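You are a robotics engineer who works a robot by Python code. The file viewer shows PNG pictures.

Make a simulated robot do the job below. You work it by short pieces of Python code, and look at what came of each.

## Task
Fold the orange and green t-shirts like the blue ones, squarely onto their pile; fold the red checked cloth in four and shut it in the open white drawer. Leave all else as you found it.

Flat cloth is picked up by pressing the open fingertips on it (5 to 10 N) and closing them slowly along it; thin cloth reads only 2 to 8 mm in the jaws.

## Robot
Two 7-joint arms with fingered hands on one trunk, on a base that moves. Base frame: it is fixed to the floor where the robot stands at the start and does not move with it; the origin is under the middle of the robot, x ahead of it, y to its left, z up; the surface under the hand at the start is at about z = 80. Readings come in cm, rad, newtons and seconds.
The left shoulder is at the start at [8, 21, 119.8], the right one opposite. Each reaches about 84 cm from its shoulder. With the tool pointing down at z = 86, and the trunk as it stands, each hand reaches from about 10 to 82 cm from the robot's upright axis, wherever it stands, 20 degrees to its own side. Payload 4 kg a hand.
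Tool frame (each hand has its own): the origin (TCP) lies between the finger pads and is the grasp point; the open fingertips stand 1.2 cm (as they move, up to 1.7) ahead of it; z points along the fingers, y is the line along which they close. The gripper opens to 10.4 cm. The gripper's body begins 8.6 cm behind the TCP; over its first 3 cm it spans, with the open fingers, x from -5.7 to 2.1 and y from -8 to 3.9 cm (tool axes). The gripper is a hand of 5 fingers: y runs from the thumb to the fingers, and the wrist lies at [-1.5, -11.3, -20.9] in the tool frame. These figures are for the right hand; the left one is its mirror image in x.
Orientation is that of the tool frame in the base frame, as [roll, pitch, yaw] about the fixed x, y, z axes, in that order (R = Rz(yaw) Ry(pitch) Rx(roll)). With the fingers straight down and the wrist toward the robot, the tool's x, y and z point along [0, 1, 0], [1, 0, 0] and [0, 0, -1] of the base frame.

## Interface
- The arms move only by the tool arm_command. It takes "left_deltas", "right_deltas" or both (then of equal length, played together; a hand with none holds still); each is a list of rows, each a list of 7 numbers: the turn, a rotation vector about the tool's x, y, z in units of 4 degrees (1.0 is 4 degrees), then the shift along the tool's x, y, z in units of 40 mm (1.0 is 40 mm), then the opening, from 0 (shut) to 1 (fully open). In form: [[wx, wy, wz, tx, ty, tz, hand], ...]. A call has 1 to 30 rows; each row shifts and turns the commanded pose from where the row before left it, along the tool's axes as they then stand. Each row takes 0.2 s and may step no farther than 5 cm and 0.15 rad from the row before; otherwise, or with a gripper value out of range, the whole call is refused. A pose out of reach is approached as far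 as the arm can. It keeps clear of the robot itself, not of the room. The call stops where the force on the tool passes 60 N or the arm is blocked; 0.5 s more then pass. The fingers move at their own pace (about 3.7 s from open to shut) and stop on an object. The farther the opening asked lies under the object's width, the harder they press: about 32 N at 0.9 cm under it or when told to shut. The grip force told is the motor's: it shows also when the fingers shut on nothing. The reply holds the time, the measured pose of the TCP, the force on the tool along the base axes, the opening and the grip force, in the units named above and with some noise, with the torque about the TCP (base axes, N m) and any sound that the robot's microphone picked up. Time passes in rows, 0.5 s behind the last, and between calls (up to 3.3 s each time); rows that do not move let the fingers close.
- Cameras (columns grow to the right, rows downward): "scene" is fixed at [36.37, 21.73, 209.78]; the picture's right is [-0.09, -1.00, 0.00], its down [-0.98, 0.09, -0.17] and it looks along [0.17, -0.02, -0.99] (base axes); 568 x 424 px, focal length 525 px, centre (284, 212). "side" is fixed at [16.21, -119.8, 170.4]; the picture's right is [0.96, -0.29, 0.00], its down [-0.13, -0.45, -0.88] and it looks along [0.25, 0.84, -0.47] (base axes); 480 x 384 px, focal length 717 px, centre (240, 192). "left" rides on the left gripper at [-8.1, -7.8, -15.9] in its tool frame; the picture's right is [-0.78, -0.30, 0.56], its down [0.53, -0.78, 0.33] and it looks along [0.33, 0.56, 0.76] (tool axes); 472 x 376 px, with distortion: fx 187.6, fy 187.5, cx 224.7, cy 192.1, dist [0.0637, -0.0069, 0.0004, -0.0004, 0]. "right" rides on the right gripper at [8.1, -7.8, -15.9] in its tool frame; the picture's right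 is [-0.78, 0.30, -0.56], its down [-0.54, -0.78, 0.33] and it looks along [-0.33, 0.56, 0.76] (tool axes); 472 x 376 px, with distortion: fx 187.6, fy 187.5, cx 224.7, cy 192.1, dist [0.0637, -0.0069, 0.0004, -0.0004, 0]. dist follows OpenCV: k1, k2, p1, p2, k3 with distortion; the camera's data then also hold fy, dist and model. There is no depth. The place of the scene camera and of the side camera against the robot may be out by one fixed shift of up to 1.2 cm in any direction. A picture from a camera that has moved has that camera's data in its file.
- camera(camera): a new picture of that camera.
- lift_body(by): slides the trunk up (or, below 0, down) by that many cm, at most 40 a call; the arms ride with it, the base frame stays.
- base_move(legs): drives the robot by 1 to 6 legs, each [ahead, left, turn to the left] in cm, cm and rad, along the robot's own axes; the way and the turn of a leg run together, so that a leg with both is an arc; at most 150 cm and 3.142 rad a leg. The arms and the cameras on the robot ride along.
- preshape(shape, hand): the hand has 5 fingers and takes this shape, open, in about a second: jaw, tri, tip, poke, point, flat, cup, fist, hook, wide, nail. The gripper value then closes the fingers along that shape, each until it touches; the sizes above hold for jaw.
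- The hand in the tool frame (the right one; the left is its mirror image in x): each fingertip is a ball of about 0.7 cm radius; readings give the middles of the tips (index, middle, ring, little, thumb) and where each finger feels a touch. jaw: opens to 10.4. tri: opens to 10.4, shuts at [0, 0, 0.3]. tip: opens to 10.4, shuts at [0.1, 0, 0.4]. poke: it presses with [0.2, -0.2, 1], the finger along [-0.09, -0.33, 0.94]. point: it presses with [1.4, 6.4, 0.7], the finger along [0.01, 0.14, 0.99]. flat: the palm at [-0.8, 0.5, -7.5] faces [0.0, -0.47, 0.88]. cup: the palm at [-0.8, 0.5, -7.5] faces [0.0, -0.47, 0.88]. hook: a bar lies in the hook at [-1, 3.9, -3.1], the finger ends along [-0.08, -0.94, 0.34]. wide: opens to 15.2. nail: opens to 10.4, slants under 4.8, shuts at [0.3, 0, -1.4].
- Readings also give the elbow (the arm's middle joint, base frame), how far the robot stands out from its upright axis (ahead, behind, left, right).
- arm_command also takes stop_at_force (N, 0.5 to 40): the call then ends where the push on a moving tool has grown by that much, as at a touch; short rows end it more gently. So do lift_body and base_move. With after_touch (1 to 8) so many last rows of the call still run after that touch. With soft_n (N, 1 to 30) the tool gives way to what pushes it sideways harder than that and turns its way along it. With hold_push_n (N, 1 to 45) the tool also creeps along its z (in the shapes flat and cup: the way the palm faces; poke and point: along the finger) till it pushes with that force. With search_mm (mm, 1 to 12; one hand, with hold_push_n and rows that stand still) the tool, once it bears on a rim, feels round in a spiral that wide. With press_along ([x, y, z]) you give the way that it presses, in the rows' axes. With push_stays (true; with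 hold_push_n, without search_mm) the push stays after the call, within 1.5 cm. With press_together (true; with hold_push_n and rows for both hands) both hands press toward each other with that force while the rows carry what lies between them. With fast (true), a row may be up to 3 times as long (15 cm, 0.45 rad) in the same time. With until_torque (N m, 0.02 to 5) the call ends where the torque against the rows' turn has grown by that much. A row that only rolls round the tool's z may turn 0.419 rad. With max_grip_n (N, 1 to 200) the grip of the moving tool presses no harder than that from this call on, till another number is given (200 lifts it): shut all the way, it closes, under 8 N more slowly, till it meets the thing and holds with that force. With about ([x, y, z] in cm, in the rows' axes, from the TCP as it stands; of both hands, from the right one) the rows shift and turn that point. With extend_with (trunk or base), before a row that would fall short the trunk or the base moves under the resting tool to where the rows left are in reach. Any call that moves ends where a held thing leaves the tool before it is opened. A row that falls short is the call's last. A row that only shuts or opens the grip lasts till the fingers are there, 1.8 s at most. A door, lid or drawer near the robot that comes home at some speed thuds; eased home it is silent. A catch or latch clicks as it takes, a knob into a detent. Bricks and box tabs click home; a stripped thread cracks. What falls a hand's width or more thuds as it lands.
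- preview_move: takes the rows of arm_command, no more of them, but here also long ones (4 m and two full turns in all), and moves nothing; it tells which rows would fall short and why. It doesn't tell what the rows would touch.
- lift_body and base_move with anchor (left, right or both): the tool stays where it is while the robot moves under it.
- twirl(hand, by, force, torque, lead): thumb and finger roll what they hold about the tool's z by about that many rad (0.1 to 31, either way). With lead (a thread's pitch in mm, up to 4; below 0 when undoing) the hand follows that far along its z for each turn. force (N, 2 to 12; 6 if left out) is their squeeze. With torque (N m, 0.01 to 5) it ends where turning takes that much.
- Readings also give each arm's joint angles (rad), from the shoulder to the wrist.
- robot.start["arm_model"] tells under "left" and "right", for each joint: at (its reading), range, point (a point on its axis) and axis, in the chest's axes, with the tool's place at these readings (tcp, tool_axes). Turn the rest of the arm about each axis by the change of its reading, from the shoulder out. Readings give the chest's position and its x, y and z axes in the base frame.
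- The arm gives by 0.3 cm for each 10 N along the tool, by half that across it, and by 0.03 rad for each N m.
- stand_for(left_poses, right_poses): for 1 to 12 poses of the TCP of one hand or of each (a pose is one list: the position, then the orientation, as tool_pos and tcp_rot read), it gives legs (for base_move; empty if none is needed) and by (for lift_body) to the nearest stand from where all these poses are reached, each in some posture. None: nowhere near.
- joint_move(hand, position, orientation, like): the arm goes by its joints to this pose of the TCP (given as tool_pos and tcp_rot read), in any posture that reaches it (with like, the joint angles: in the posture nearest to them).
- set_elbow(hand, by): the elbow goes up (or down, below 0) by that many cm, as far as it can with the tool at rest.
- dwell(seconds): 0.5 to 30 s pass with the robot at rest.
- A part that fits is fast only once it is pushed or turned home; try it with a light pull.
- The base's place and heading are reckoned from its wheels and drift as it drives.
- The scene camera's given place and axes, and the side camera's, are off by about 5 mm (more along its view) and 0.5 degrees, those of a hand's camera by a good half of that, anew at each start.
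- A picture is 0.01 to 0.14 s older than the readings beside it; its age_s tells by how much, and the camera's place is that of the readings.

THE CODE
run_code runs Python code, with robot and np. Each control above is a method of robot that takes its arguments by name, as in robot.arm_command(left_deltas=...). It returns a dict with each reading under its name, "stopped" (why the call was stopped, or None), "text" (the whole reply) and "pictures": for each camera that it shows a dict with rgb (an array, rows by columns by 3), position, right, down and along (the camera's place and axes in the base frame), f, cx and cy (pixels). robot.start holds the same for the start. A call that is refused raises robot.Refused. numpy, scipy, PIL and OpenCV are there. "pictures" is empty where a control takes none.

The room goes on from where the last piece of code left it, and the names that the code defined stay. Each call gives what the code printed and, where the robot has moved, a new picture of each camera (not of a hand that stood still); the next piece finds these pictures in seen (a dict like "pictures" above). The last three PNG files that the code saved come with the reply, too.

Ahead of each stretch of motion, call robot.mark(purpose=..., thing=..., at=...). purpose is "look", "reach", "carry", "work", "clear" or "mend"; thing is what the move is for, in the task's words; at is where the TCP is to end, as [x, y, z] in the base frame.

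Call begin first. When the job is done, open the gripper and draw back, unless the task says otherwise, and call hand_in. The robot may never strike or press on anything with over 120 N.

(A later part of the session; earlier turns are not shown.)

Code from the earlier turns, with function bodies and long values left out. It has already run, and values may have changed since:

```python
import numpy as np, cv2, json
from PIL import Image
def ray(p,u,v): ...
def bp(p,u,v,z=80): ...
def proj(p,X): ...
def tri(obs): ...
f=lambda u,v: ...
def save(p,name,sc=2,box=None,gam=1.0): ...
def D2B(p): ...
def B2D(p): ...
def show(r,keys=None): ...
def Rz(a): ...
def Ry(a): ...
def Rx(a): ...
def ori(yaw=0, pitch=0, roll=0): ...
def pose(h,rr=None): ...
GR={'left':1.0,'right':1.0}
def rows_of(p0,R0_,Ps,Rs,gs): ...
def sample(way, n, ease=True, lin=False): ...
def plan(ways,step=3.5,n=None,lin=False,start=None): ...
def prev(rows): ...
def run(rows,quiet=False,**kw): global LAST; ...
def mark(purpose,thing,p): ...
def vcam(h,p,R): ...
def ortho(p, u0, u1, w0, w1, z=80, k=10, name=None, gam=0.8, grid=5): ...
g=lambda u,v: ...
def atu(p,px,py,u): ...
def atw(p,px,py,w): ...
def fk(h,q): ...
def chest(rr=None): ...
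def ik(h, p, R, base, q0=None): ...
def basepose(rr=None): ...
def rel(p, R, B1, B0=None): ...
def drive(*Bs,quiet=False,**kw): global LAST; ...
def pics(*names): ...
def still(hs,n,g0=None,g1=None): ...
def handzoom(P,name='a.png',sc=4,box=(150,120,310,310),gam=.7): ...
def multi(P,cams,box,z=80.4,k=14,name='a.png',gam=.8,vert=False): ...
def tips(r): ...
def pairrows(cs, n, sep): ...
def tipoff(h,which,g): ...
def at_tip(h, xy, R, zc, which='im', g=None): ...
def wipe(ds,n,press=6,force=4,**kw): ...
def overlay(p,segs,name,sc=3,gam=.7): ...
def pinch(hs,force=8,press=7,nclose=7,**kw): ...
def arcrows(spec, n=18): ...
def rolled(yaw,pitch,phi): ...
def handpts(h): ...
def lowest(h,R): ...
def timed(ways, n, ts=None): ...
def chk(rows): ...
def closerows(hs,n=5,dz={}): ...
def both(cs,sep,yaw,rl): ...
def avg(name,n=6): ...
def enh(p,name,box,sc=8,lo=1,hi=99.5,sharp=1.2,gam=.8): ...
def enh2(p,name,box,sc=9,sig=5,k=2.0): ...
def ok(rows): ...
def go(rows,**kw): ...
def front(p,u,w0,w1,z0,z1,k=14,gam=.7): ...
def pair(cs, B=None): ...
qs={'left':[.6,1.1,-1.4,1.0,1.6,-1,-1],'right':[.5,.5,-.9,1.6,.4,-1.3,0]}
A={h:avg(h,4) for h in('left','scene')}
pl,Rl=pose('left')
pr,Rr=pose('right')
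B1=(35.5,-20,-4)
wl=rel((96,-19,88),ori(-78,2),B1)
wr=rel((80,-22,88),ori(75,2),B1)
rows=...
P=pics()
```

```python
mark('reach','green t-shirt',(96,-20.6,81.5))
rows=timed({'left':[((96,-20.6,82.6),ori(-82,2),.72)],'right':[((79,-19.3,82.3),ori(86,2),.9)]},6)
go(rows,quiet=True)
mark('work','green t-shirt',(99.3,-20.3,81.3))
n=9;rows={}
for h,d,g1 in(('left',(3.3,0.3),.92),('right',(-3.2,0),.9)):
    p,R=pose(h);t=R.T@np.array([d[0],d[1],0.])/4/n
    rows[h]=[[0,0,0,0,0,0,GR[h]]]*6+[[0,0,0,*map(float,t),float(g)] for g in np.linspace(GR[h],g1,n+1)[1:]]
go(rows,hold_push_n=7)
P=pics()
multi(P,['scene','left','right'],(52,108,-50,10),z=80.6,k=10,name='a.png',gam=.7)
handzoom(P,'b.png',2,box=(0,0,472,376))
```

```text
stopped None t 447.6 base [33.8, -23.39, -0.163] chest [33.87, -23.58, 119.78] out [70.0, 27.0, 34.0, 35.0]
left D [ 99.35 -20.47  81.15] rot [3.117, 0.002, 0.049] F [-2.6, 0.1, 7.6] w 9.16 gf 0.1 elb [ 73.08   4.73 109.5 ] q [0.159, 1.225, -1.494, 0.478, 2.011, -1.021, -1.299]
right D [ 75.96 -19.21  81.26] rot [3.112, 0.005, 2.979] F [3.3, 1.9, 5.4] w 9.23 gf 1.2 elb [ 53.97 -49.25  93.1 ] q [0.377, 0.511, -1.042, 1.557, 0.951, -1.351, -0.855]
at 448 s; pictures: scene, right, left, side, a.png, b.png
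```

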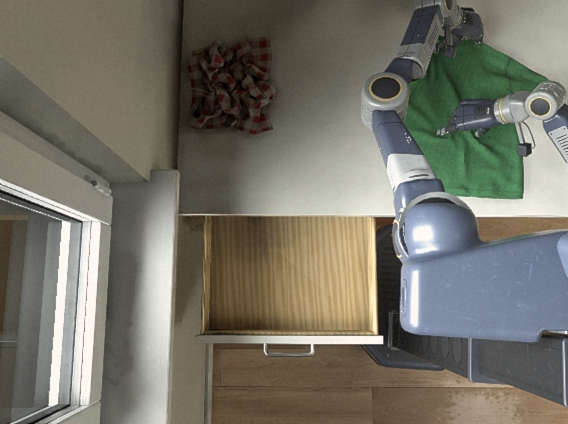

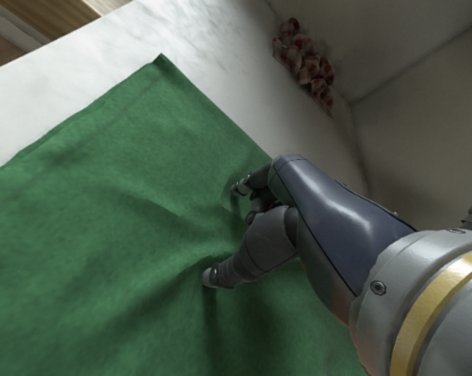

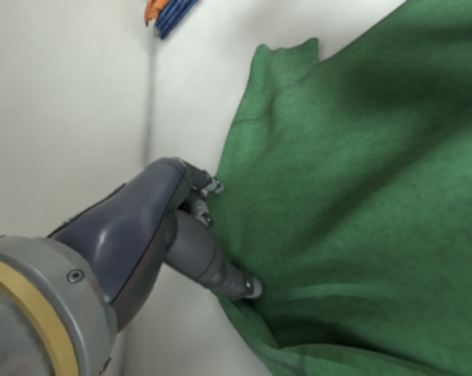

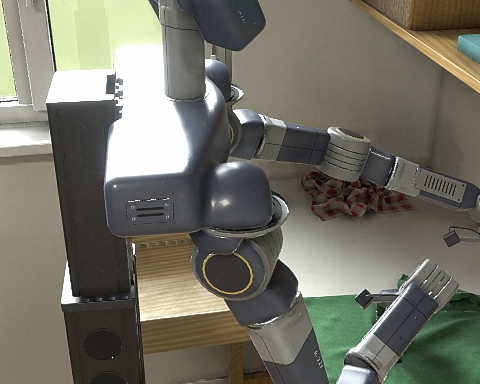

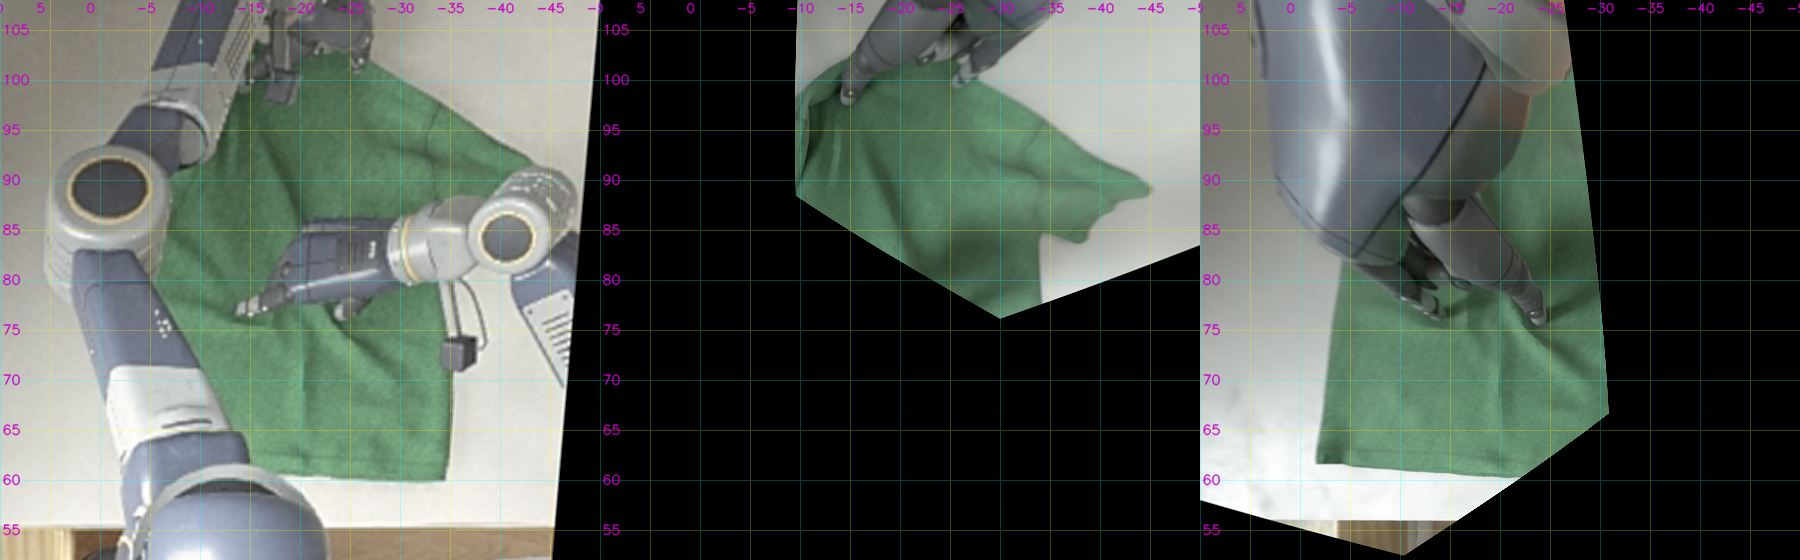

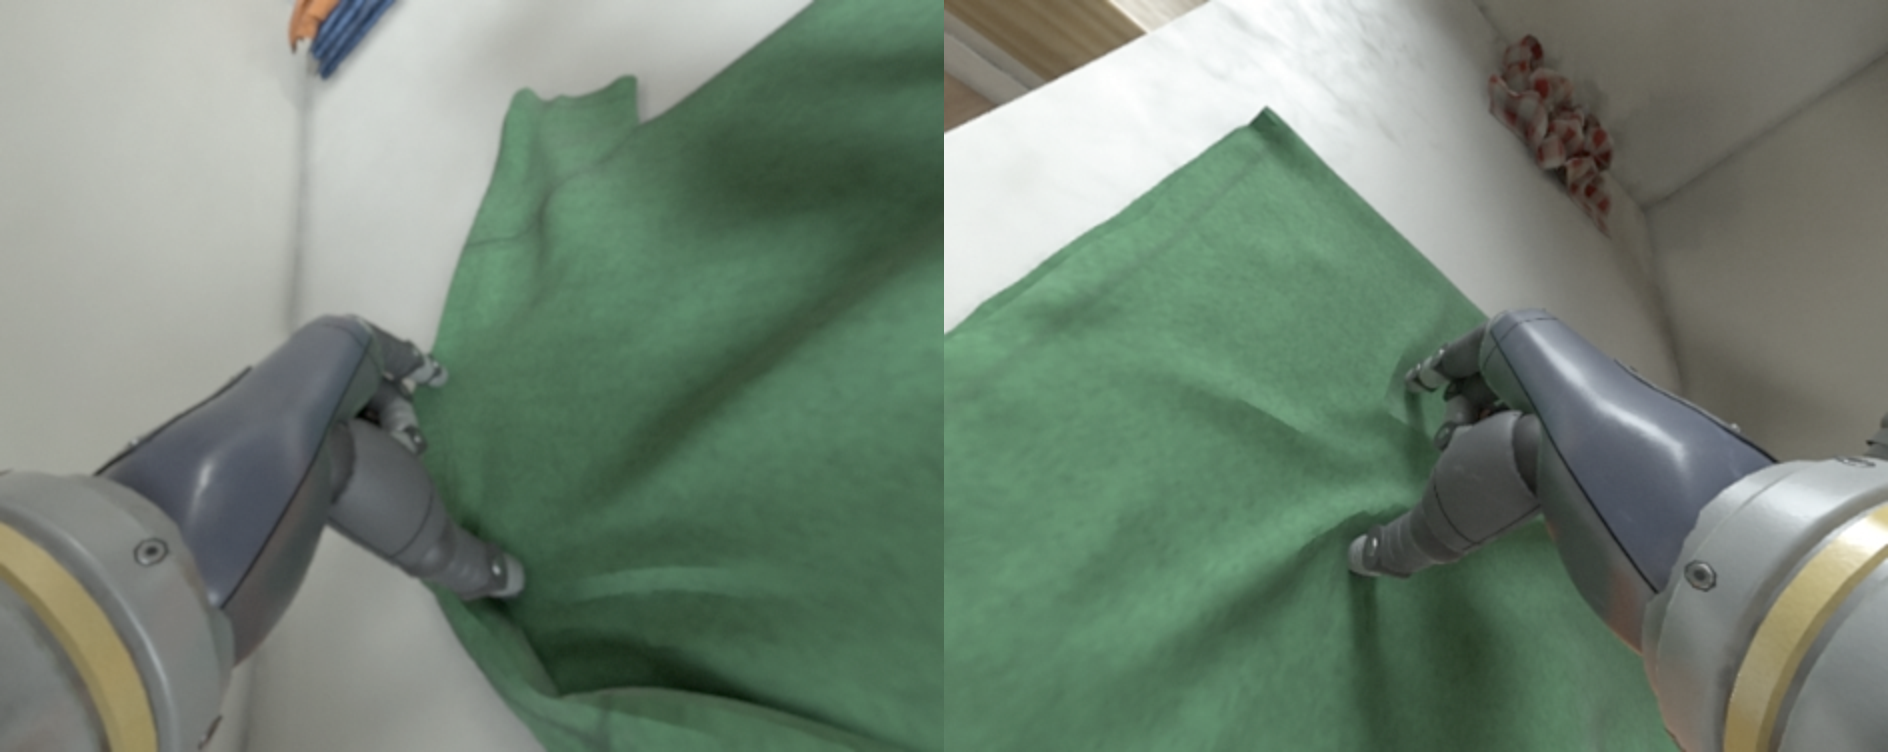

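```python
rr=wipe({'left':(-0.7,0),'right':(1.0,0)},3,press=0,force=6,quiet=True)
mark('reach','green t-shirt',(88,3,90))
pl,Rl=pose('left');pr,Rr=pose('right')
rows=timed({'left':[(pl+[0,0,5],Rl,.85),((94,-8,91),ori(-45,2),.55),((88,5,91),ori(-15,2),.35)],
            'right':[(pr+[0,0,4],Rr,.8),((68,-14,88),ori(82,2),.55),((62.5,-9,88),ori(80,2),.35)]},17,ts=[.2,.62,1])
go(rows)
P=pics()
multi(P,['scene','left','right'],(52,108,-50,10),z=80.6,k=10,name='a.png',gam=.7)
handzoom(P,'b.png',2,box=(0,0,472,376))
save(P['side'],'c.png',4,box=(240,220,480,384),gam=.8)
```

```text
stopped None t 452.9 base [33.8, -23.39, -0.163] chest [33.93, -23.45, 119.76] out [55.0, 27.0, 57.0, 31.0]
left D [87.96  5.09 90.43] rot [3.105, 0.01, 1.211] F [-0.3, -1.1, -1.3] w 3.7 gf 0.1 elb [ 55.12  28.51 121.  ] q [1.239, 1.588, -1.92, 1.812, 1.091, -0.62, 0.651]
right D [62.64 -9.06 87.75] rot [3.1, 0.002, 2.869] F [0.8, -0.6, 0.0] w 3.44 gf 0.0 elb [ 53.4  -45.39  92.1 ] q [0.091, 0.419, -1.168, 1.951, 0.565, -1.4, -0.173]
at 453 s; pictures: scene, right, left, side, a.png, b.png, c.png
```

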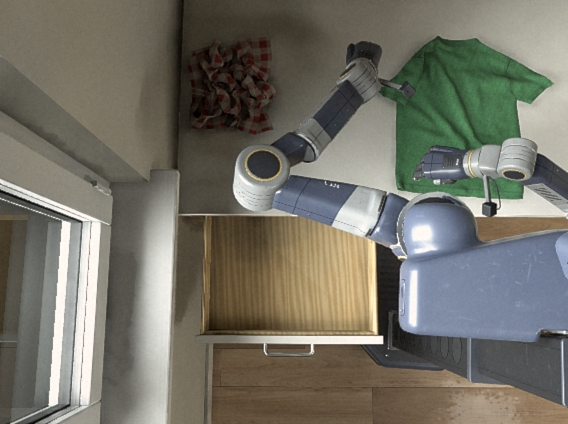

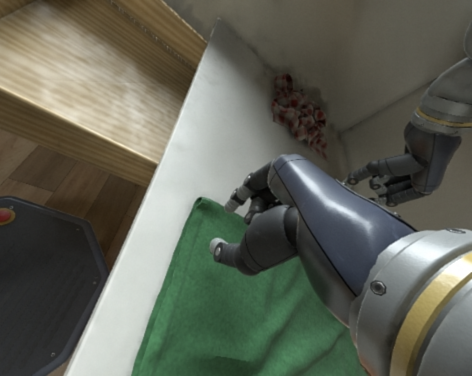

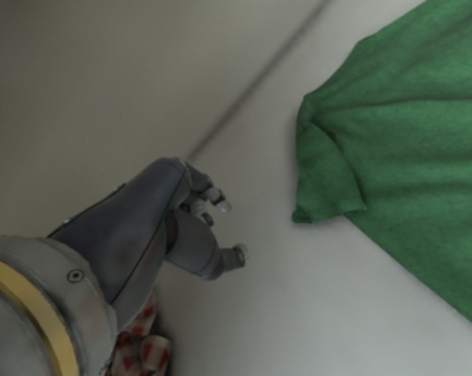

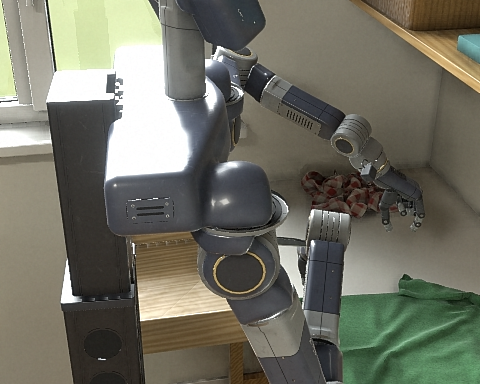

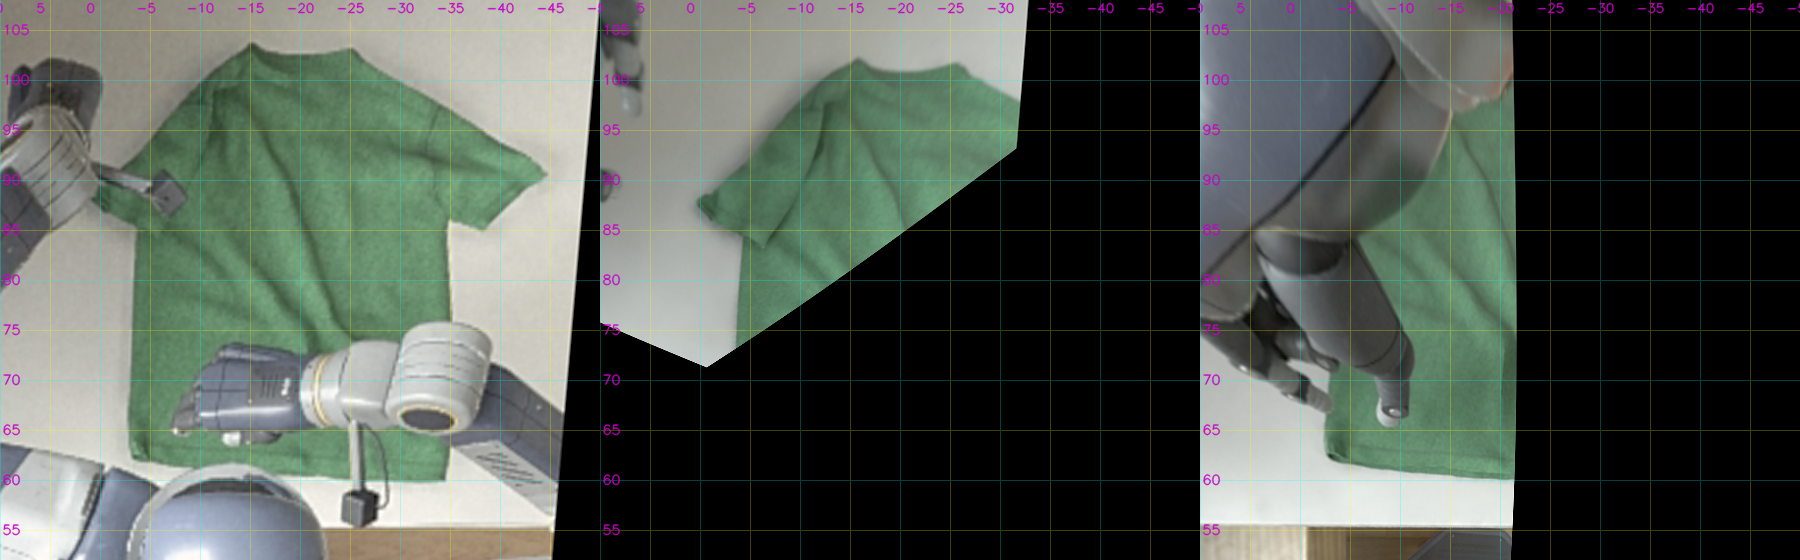

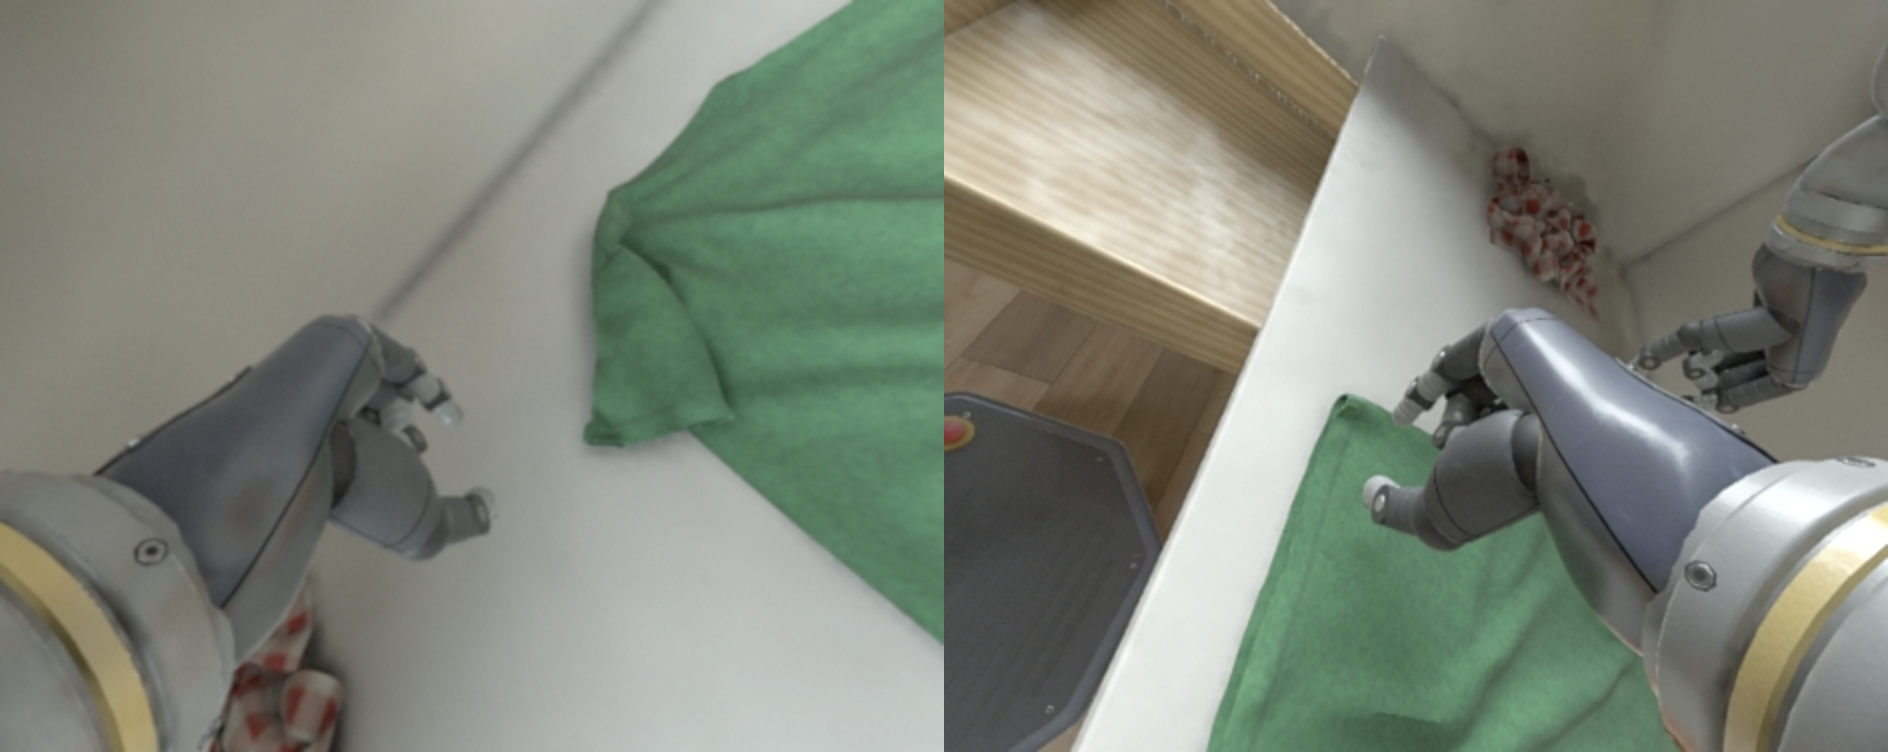

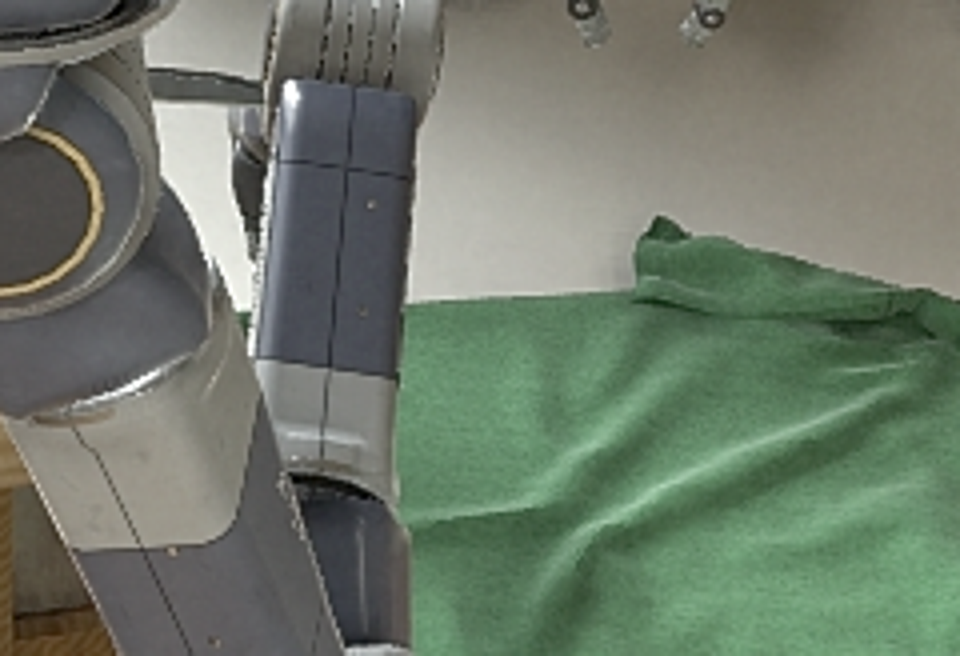

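```python
RL=ori(-68,2);RR=ori(85,2)
mark('reach','green t-shirt',(85,-5.6,81.8))
rows=timed({'left':[((85.6,-3.5,86.5),ori(-55,2),.36),((85.0,-5.6,84.4),RL,.36)],'right':[((63.2,-4.6,85),RR,.27),((63.3,-3.8,83),RR,.26)]},10,ts=[.7,1])
go(rows)
P=pics()
ortho(P['left'],76,94,-15,3,z=81.6,k=40,name='a.png',gam=.6,grid=2);ortho(P['right'],55,73,-13,5,z=80.5,k=40,name='b.png',gam=.7,grid=2)
Image.fromarray(np.hstack([np.asarray(Image.open(n)) for n in('a.png','b.png')])).save('a.png')
handzoom(P,'b.png',4,box=(130,120,340,310),gam=.6)
save(P['side'],'c.png',7,box=(370,240,480,330),gam=.7)
```

```text
stopped None t 455.5 base [33.8, -23.39, -0.163] chest [33.96, -23.45, 119.75] out [54.0, 27.0, 54.0, 28.0]
left D [84.94 -5.6  84.39] rot [3.105, 0.004, 0.288] F [-0.2, 0.1, -0.4] w 3.76 gf 0.0 elb [ 60.34  25.4  113.8 ] q [1.037, 1.349, -1.89, 1.566, 1.84, -0.709, -0.808]
right D [63.28 -3.75 82.98] rot [3.108, -0.002, 2.962] F [1.1, 1.9, 0.3] w 3.05 gf 0.0 elb [ 56.09 -43.12  93.09] q [-0.098, 0.504, -1.143, 1.679, 0.623, -1.204, -0.223]
at 456 s; pictures: scene, right, left, side, a.png, b.png, c.png
```

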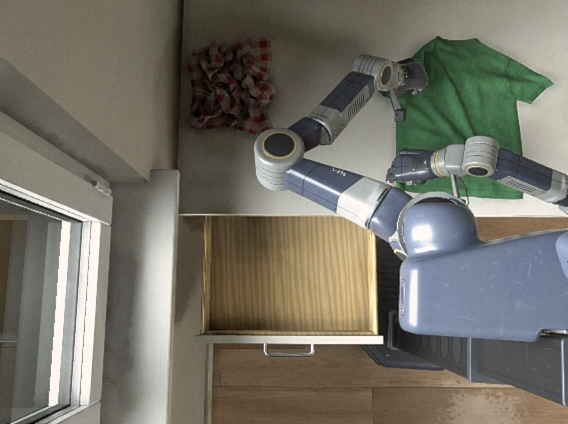

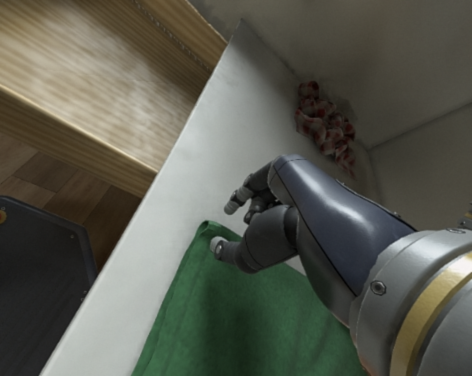

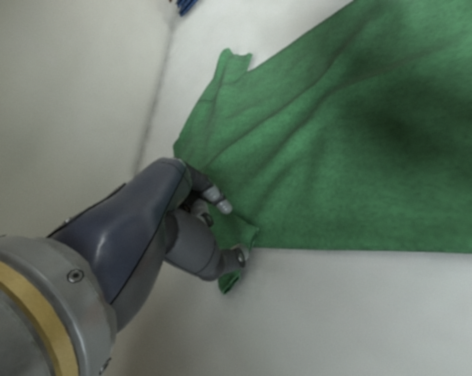

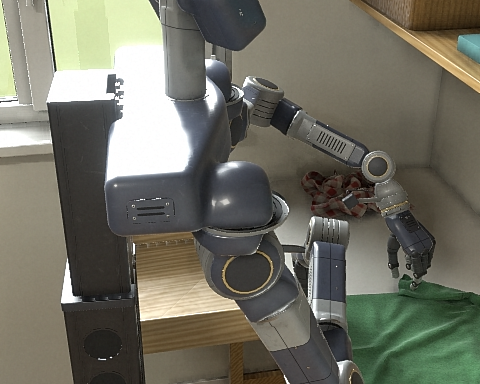

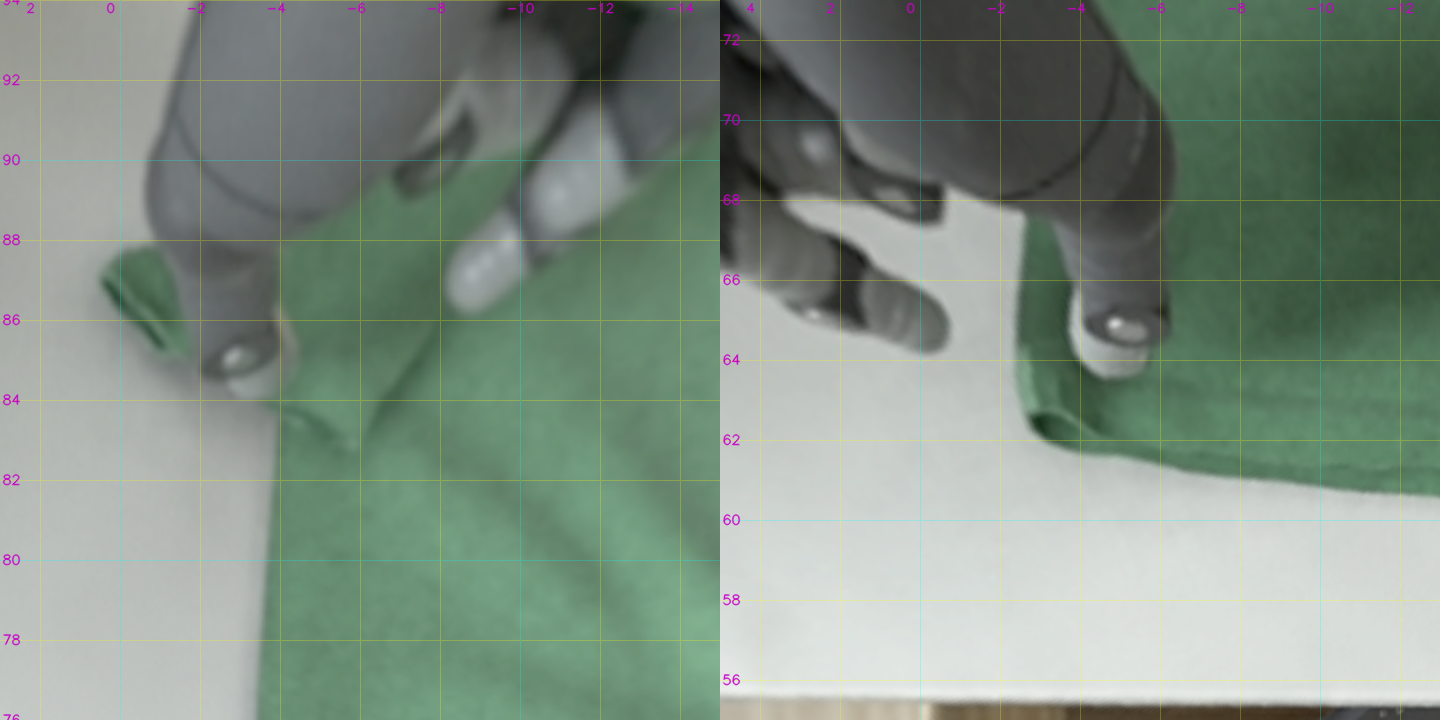

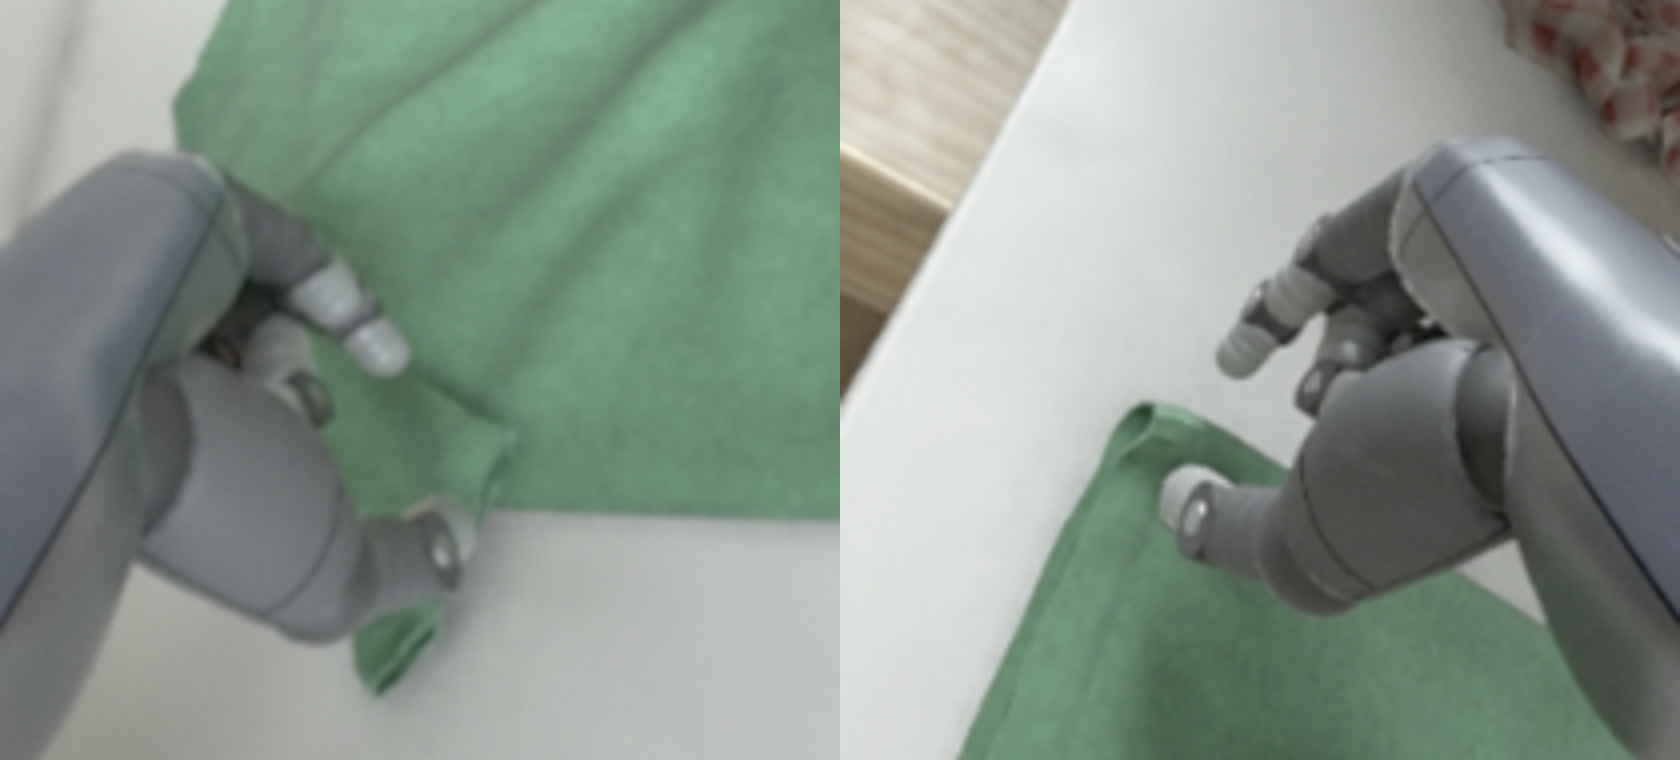

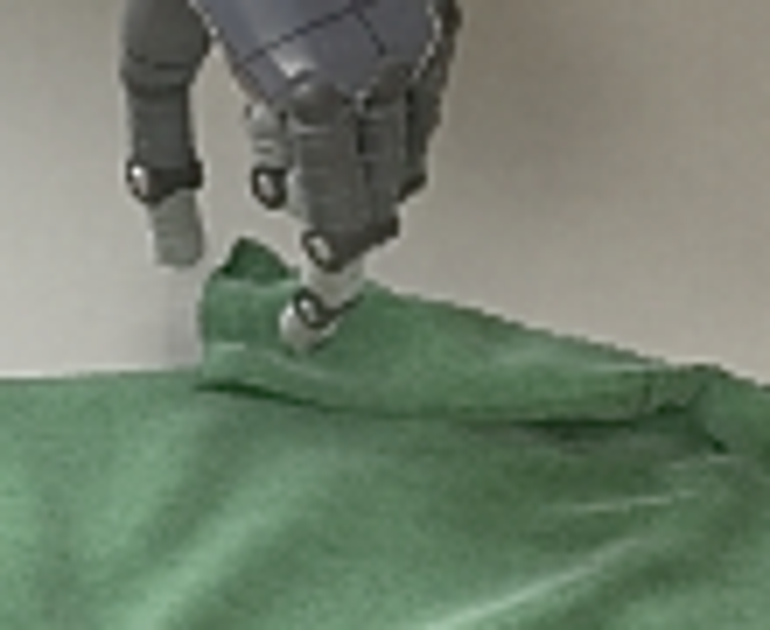

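```python
RL=ori(-75,-2)
rows=timed({'left':[((84.7,-5.5,83),RL,.37),((84.7,-5.5,81.85),RL,.37)],'right':[((63.4,-3.6,82.6),RR,.26),((63.4,-3.5,82.2),RR,.26)]},5)
go(rows,quiet=True)
run(closerows(['left'],6),quiet=True)
rr=pinch(['right'],force=7,press=6,nclose=6)
P=pics()
handzoom(P,'b.png',4,box=(130,120,340,310),gam=.6)
```

```text
stopped None t 462.9 base [33.8, -23.39, -0.163] chest [33.93, -23.49, 119.77] out [55.0, 27.0, 52.0, 28.0]
left D [84.74 -5.49 81.82] rot [-3.107, 0.0, 0.168] F [-0.4, 0.1, -1.3] w 1.13 gf 9.9 elb [ 62.18  24.07 113.2 ] q [0.958, 1.328, -1.911, 1.473, 1.857, -0.775, -0.929]
right D [63.46 -3.43 81.16] rot [3.108, -0.002, 2.953] F [-0.3, 1.6, 6.0] w 1.03 gf 10.0 elb [ 55.39 -43.19  92.8 ] q [-0.099, 0.478, -1.15, 1.63, 0.604, -1.15, -0.243]
['left_fingertips: [[-0.22, 0.66, 0.16], [0.89, -0.27, -5.92], [2.49, -0.42, -6.57], [3.69, -0.57, -6.94], [-0.05, -0.62, 0.16]]', 'right_fingertips: [[0.16, 0.8, 0.3], [-0.78, -0.2, -5.93], [-2.53, -0.48, -6.53], [-3.75, -0.62, -6.97], [0.08, -0.73, 0.05]]']
at 463 s; pictures: scene, right, left, side, b.png
```

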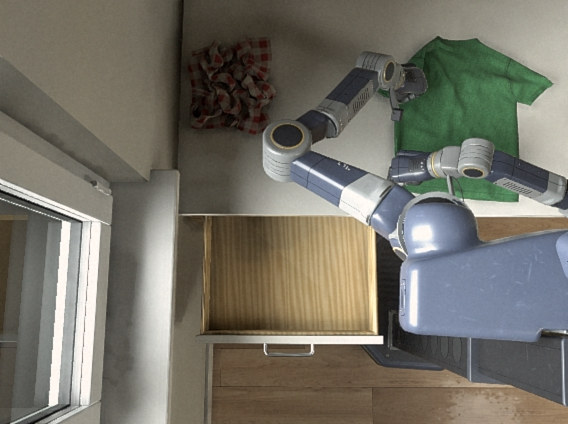

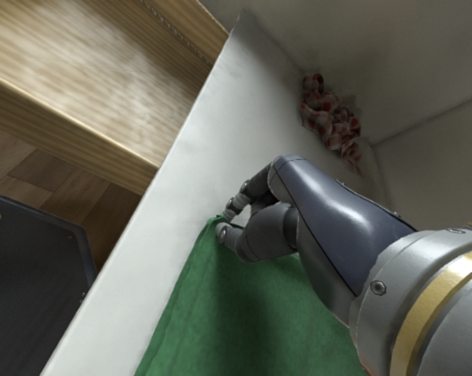

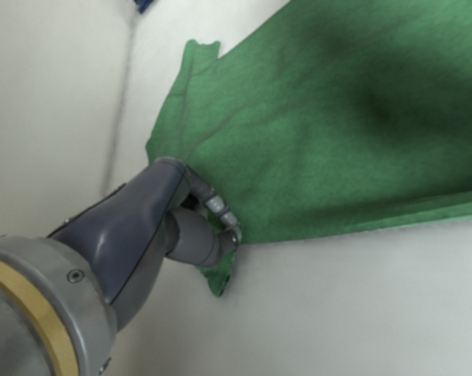

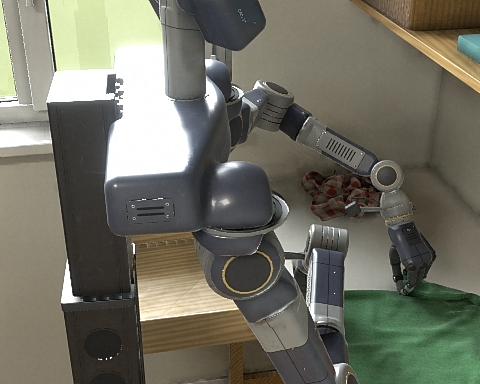

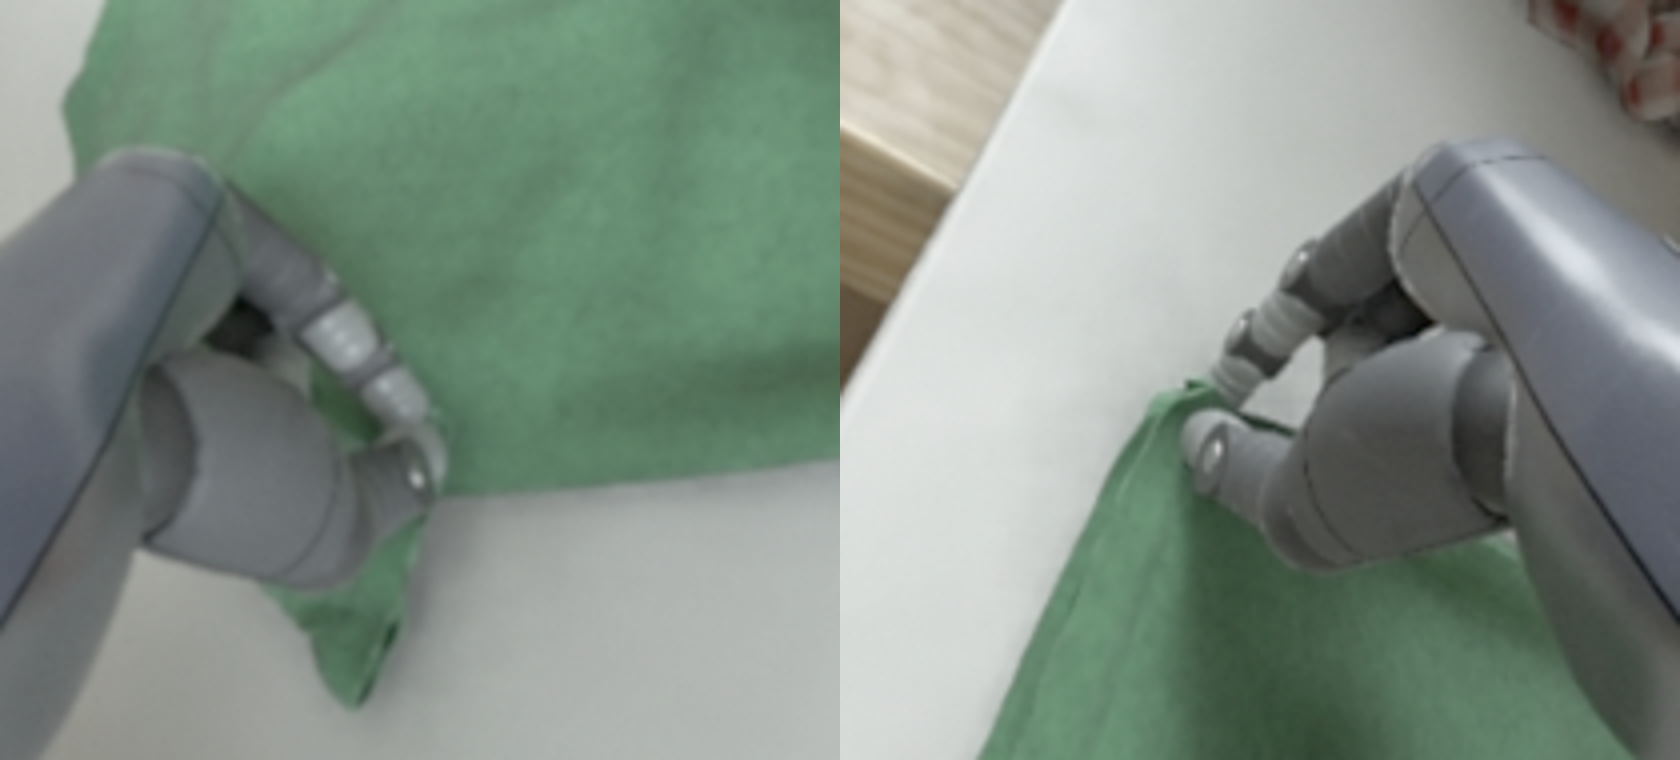

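```python
mark('work','green t-shirt',(92,-6,91.5))
rows=timed({'left':[((86.5,-4.5,87),ori(-60,0)),((92,-5.5,91.3),ori(-25,2,5))],'right':[((63.5,-4.2,82.8),ori(85,6)),((63.6,-6.3,84.2),ori(84,15))]},11,ts=[.42,1])
go(rows)
P=pics()
multi(P,['scene','left','right'],(52,108,-48,8),z=80.6,k=11,name='a.png',gam=.7)
handzoom(P,'b.png',2,box=(0,0,472,376))
save(P['side'],'c.png',5,box=(320,200,480,384),gam=.7)
```

```text
stopped None t 465.6 base [33.8, -23.39, -0.163] chest [33.95, -23.49, 119.42] out [59.0, 27.0, 52.0, 31.0]
left D [91.99 -5.5  91.33] rot [3.103, -0.091, 1.042] F [-0.3, -0.2, -2.1] w 1.12 gf 9.9 elb [ 65.16  22.35 123.2 ] q [0.846, 1.674, -1.943, 1.719, 1.023, -0.681, 0.822]
right D [63.56 -6.3  83.96] rot [2.882, 0.002, 2.94] F [-0.4, 0.7, -1.1] w 0.99 gf 10.0 elb [ 46.54 -45.15  89.9 ] q [0.257, 0.194, -1.189, 1.829, 0.663, -1.115, -0.583]
at 466 s; pictures: scene, right, left, side, a.png, b.png, c.png
```

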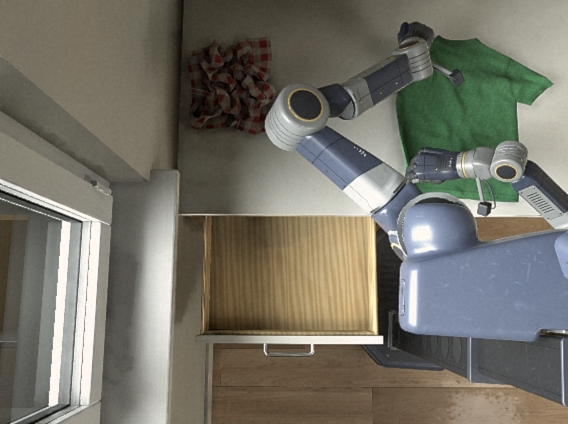

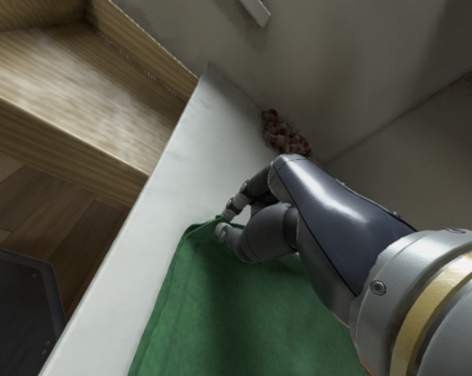

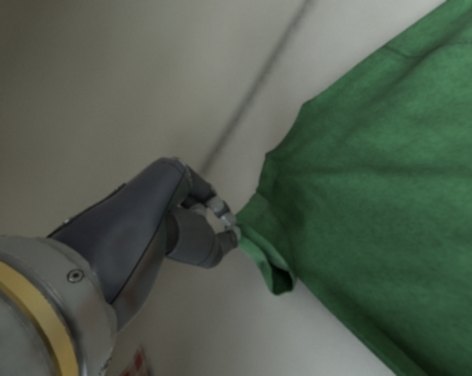

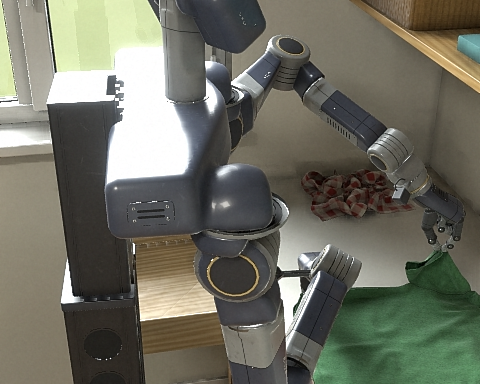

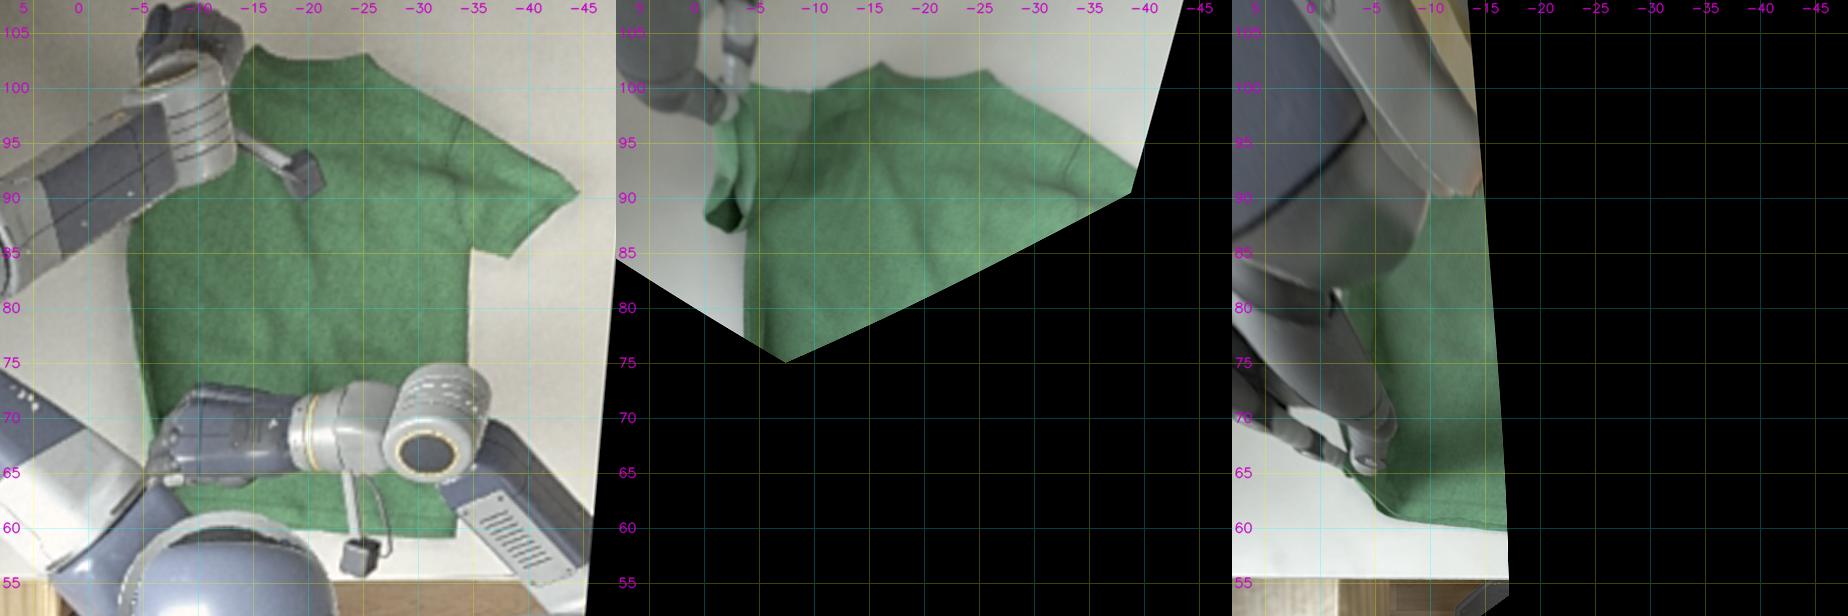

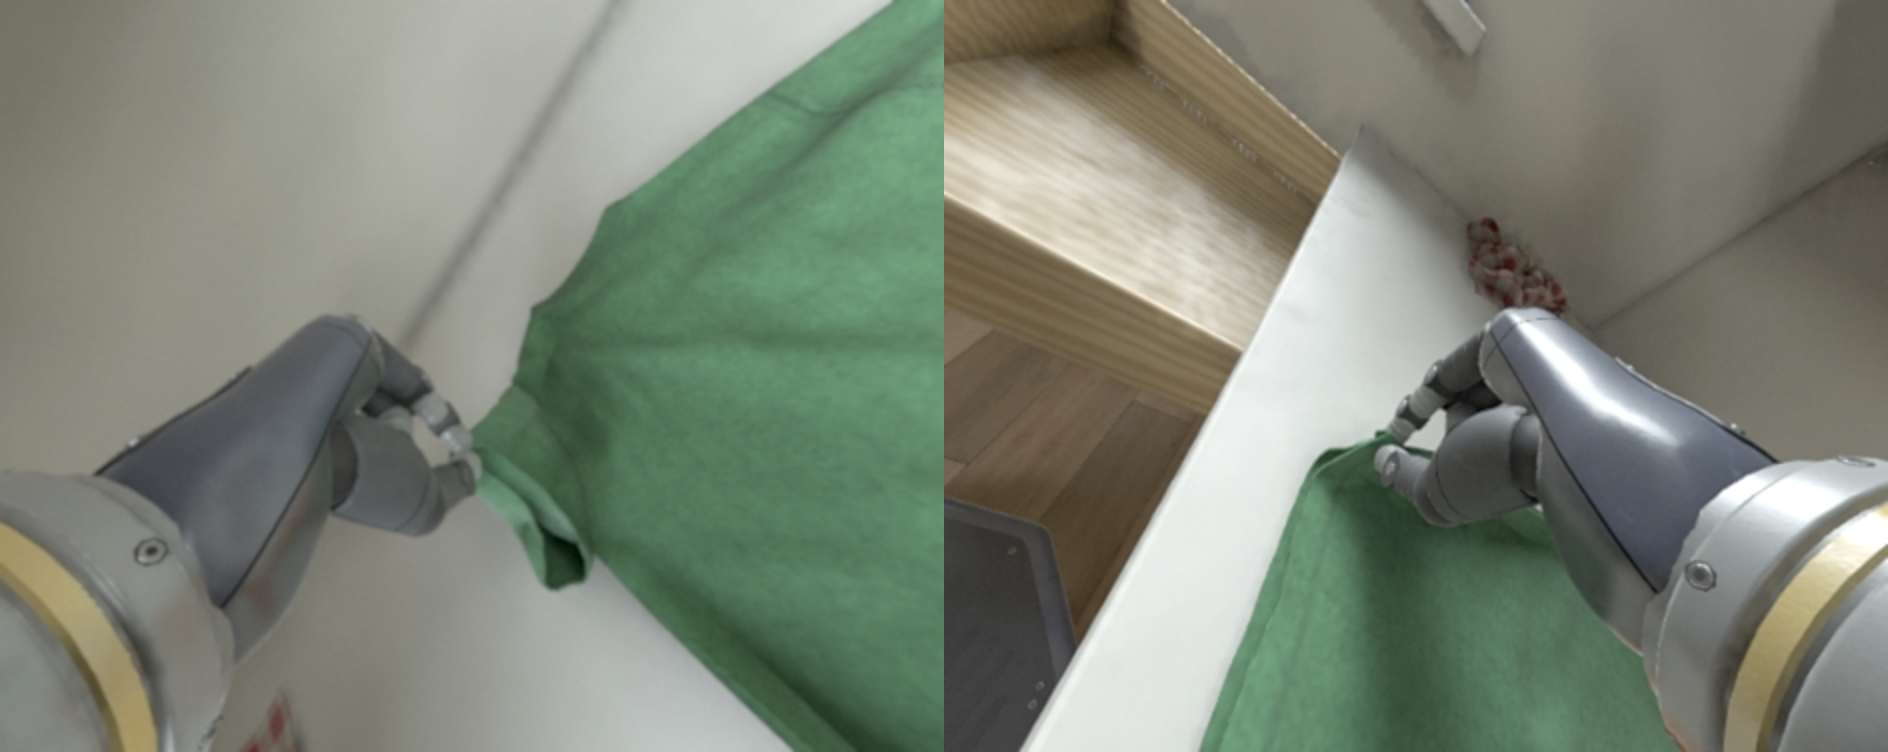

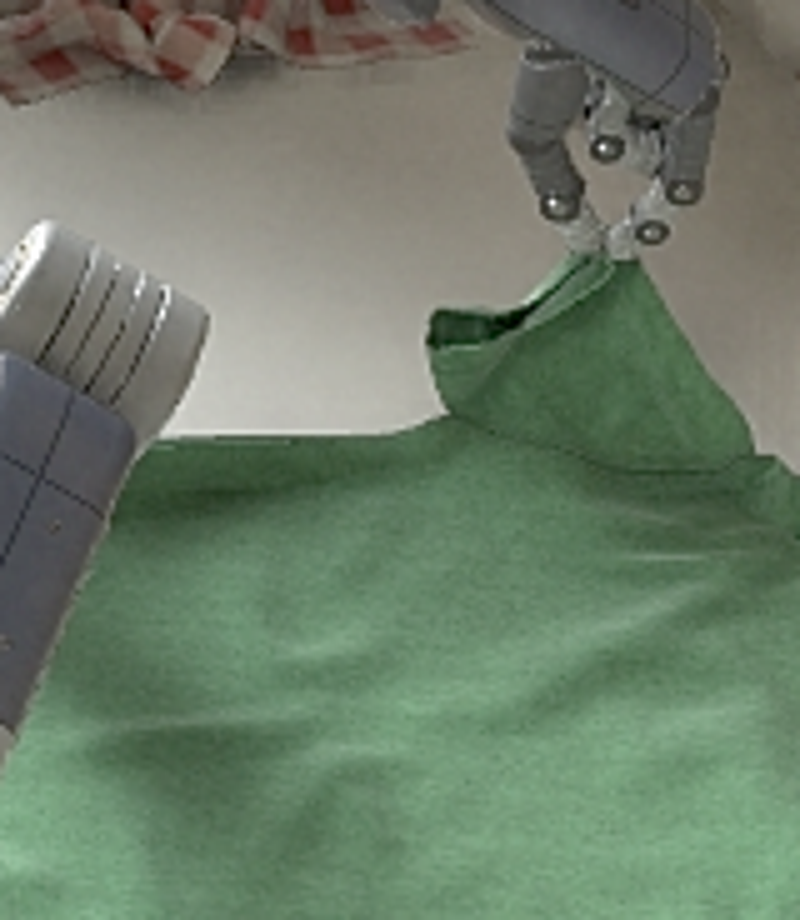

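```python
P=pics('scene','side','left','right')
print(pose('left'),pose('right'),basepose(),GR)
```

```text
(array([91.99, -5.5 , 91.33]), array([[ 0.42,  0.91,  0.07],
       [ 0.9 , -0.42,  0.07],
       [ 0.09,  0.04, -1.  ]])) (array([63.56, -6.3 , 83.96]), array([[-0.99,  0.1 ,  0.03],
       [ 0.11,  0.96,  0.26],
       [-0.  ,  0.26, -0.97]])) [ 35.89 -20.04  -3.84] {'left': 0.0, 'right': 0.0}
at 466 s; pictures: none, as the robot has not moved
```

```python
S=avg('scene');Sd=avg('side')
ortho(S,50,115,-50,15,z=80.5,k=13,name='a.png')
save(Sd,'b.png',2)
handzoom(P,'c.png',sc=2,box=(0,0,472,376))
```

```text
at 466 s; pictures: a.png, b.png, c.png
```

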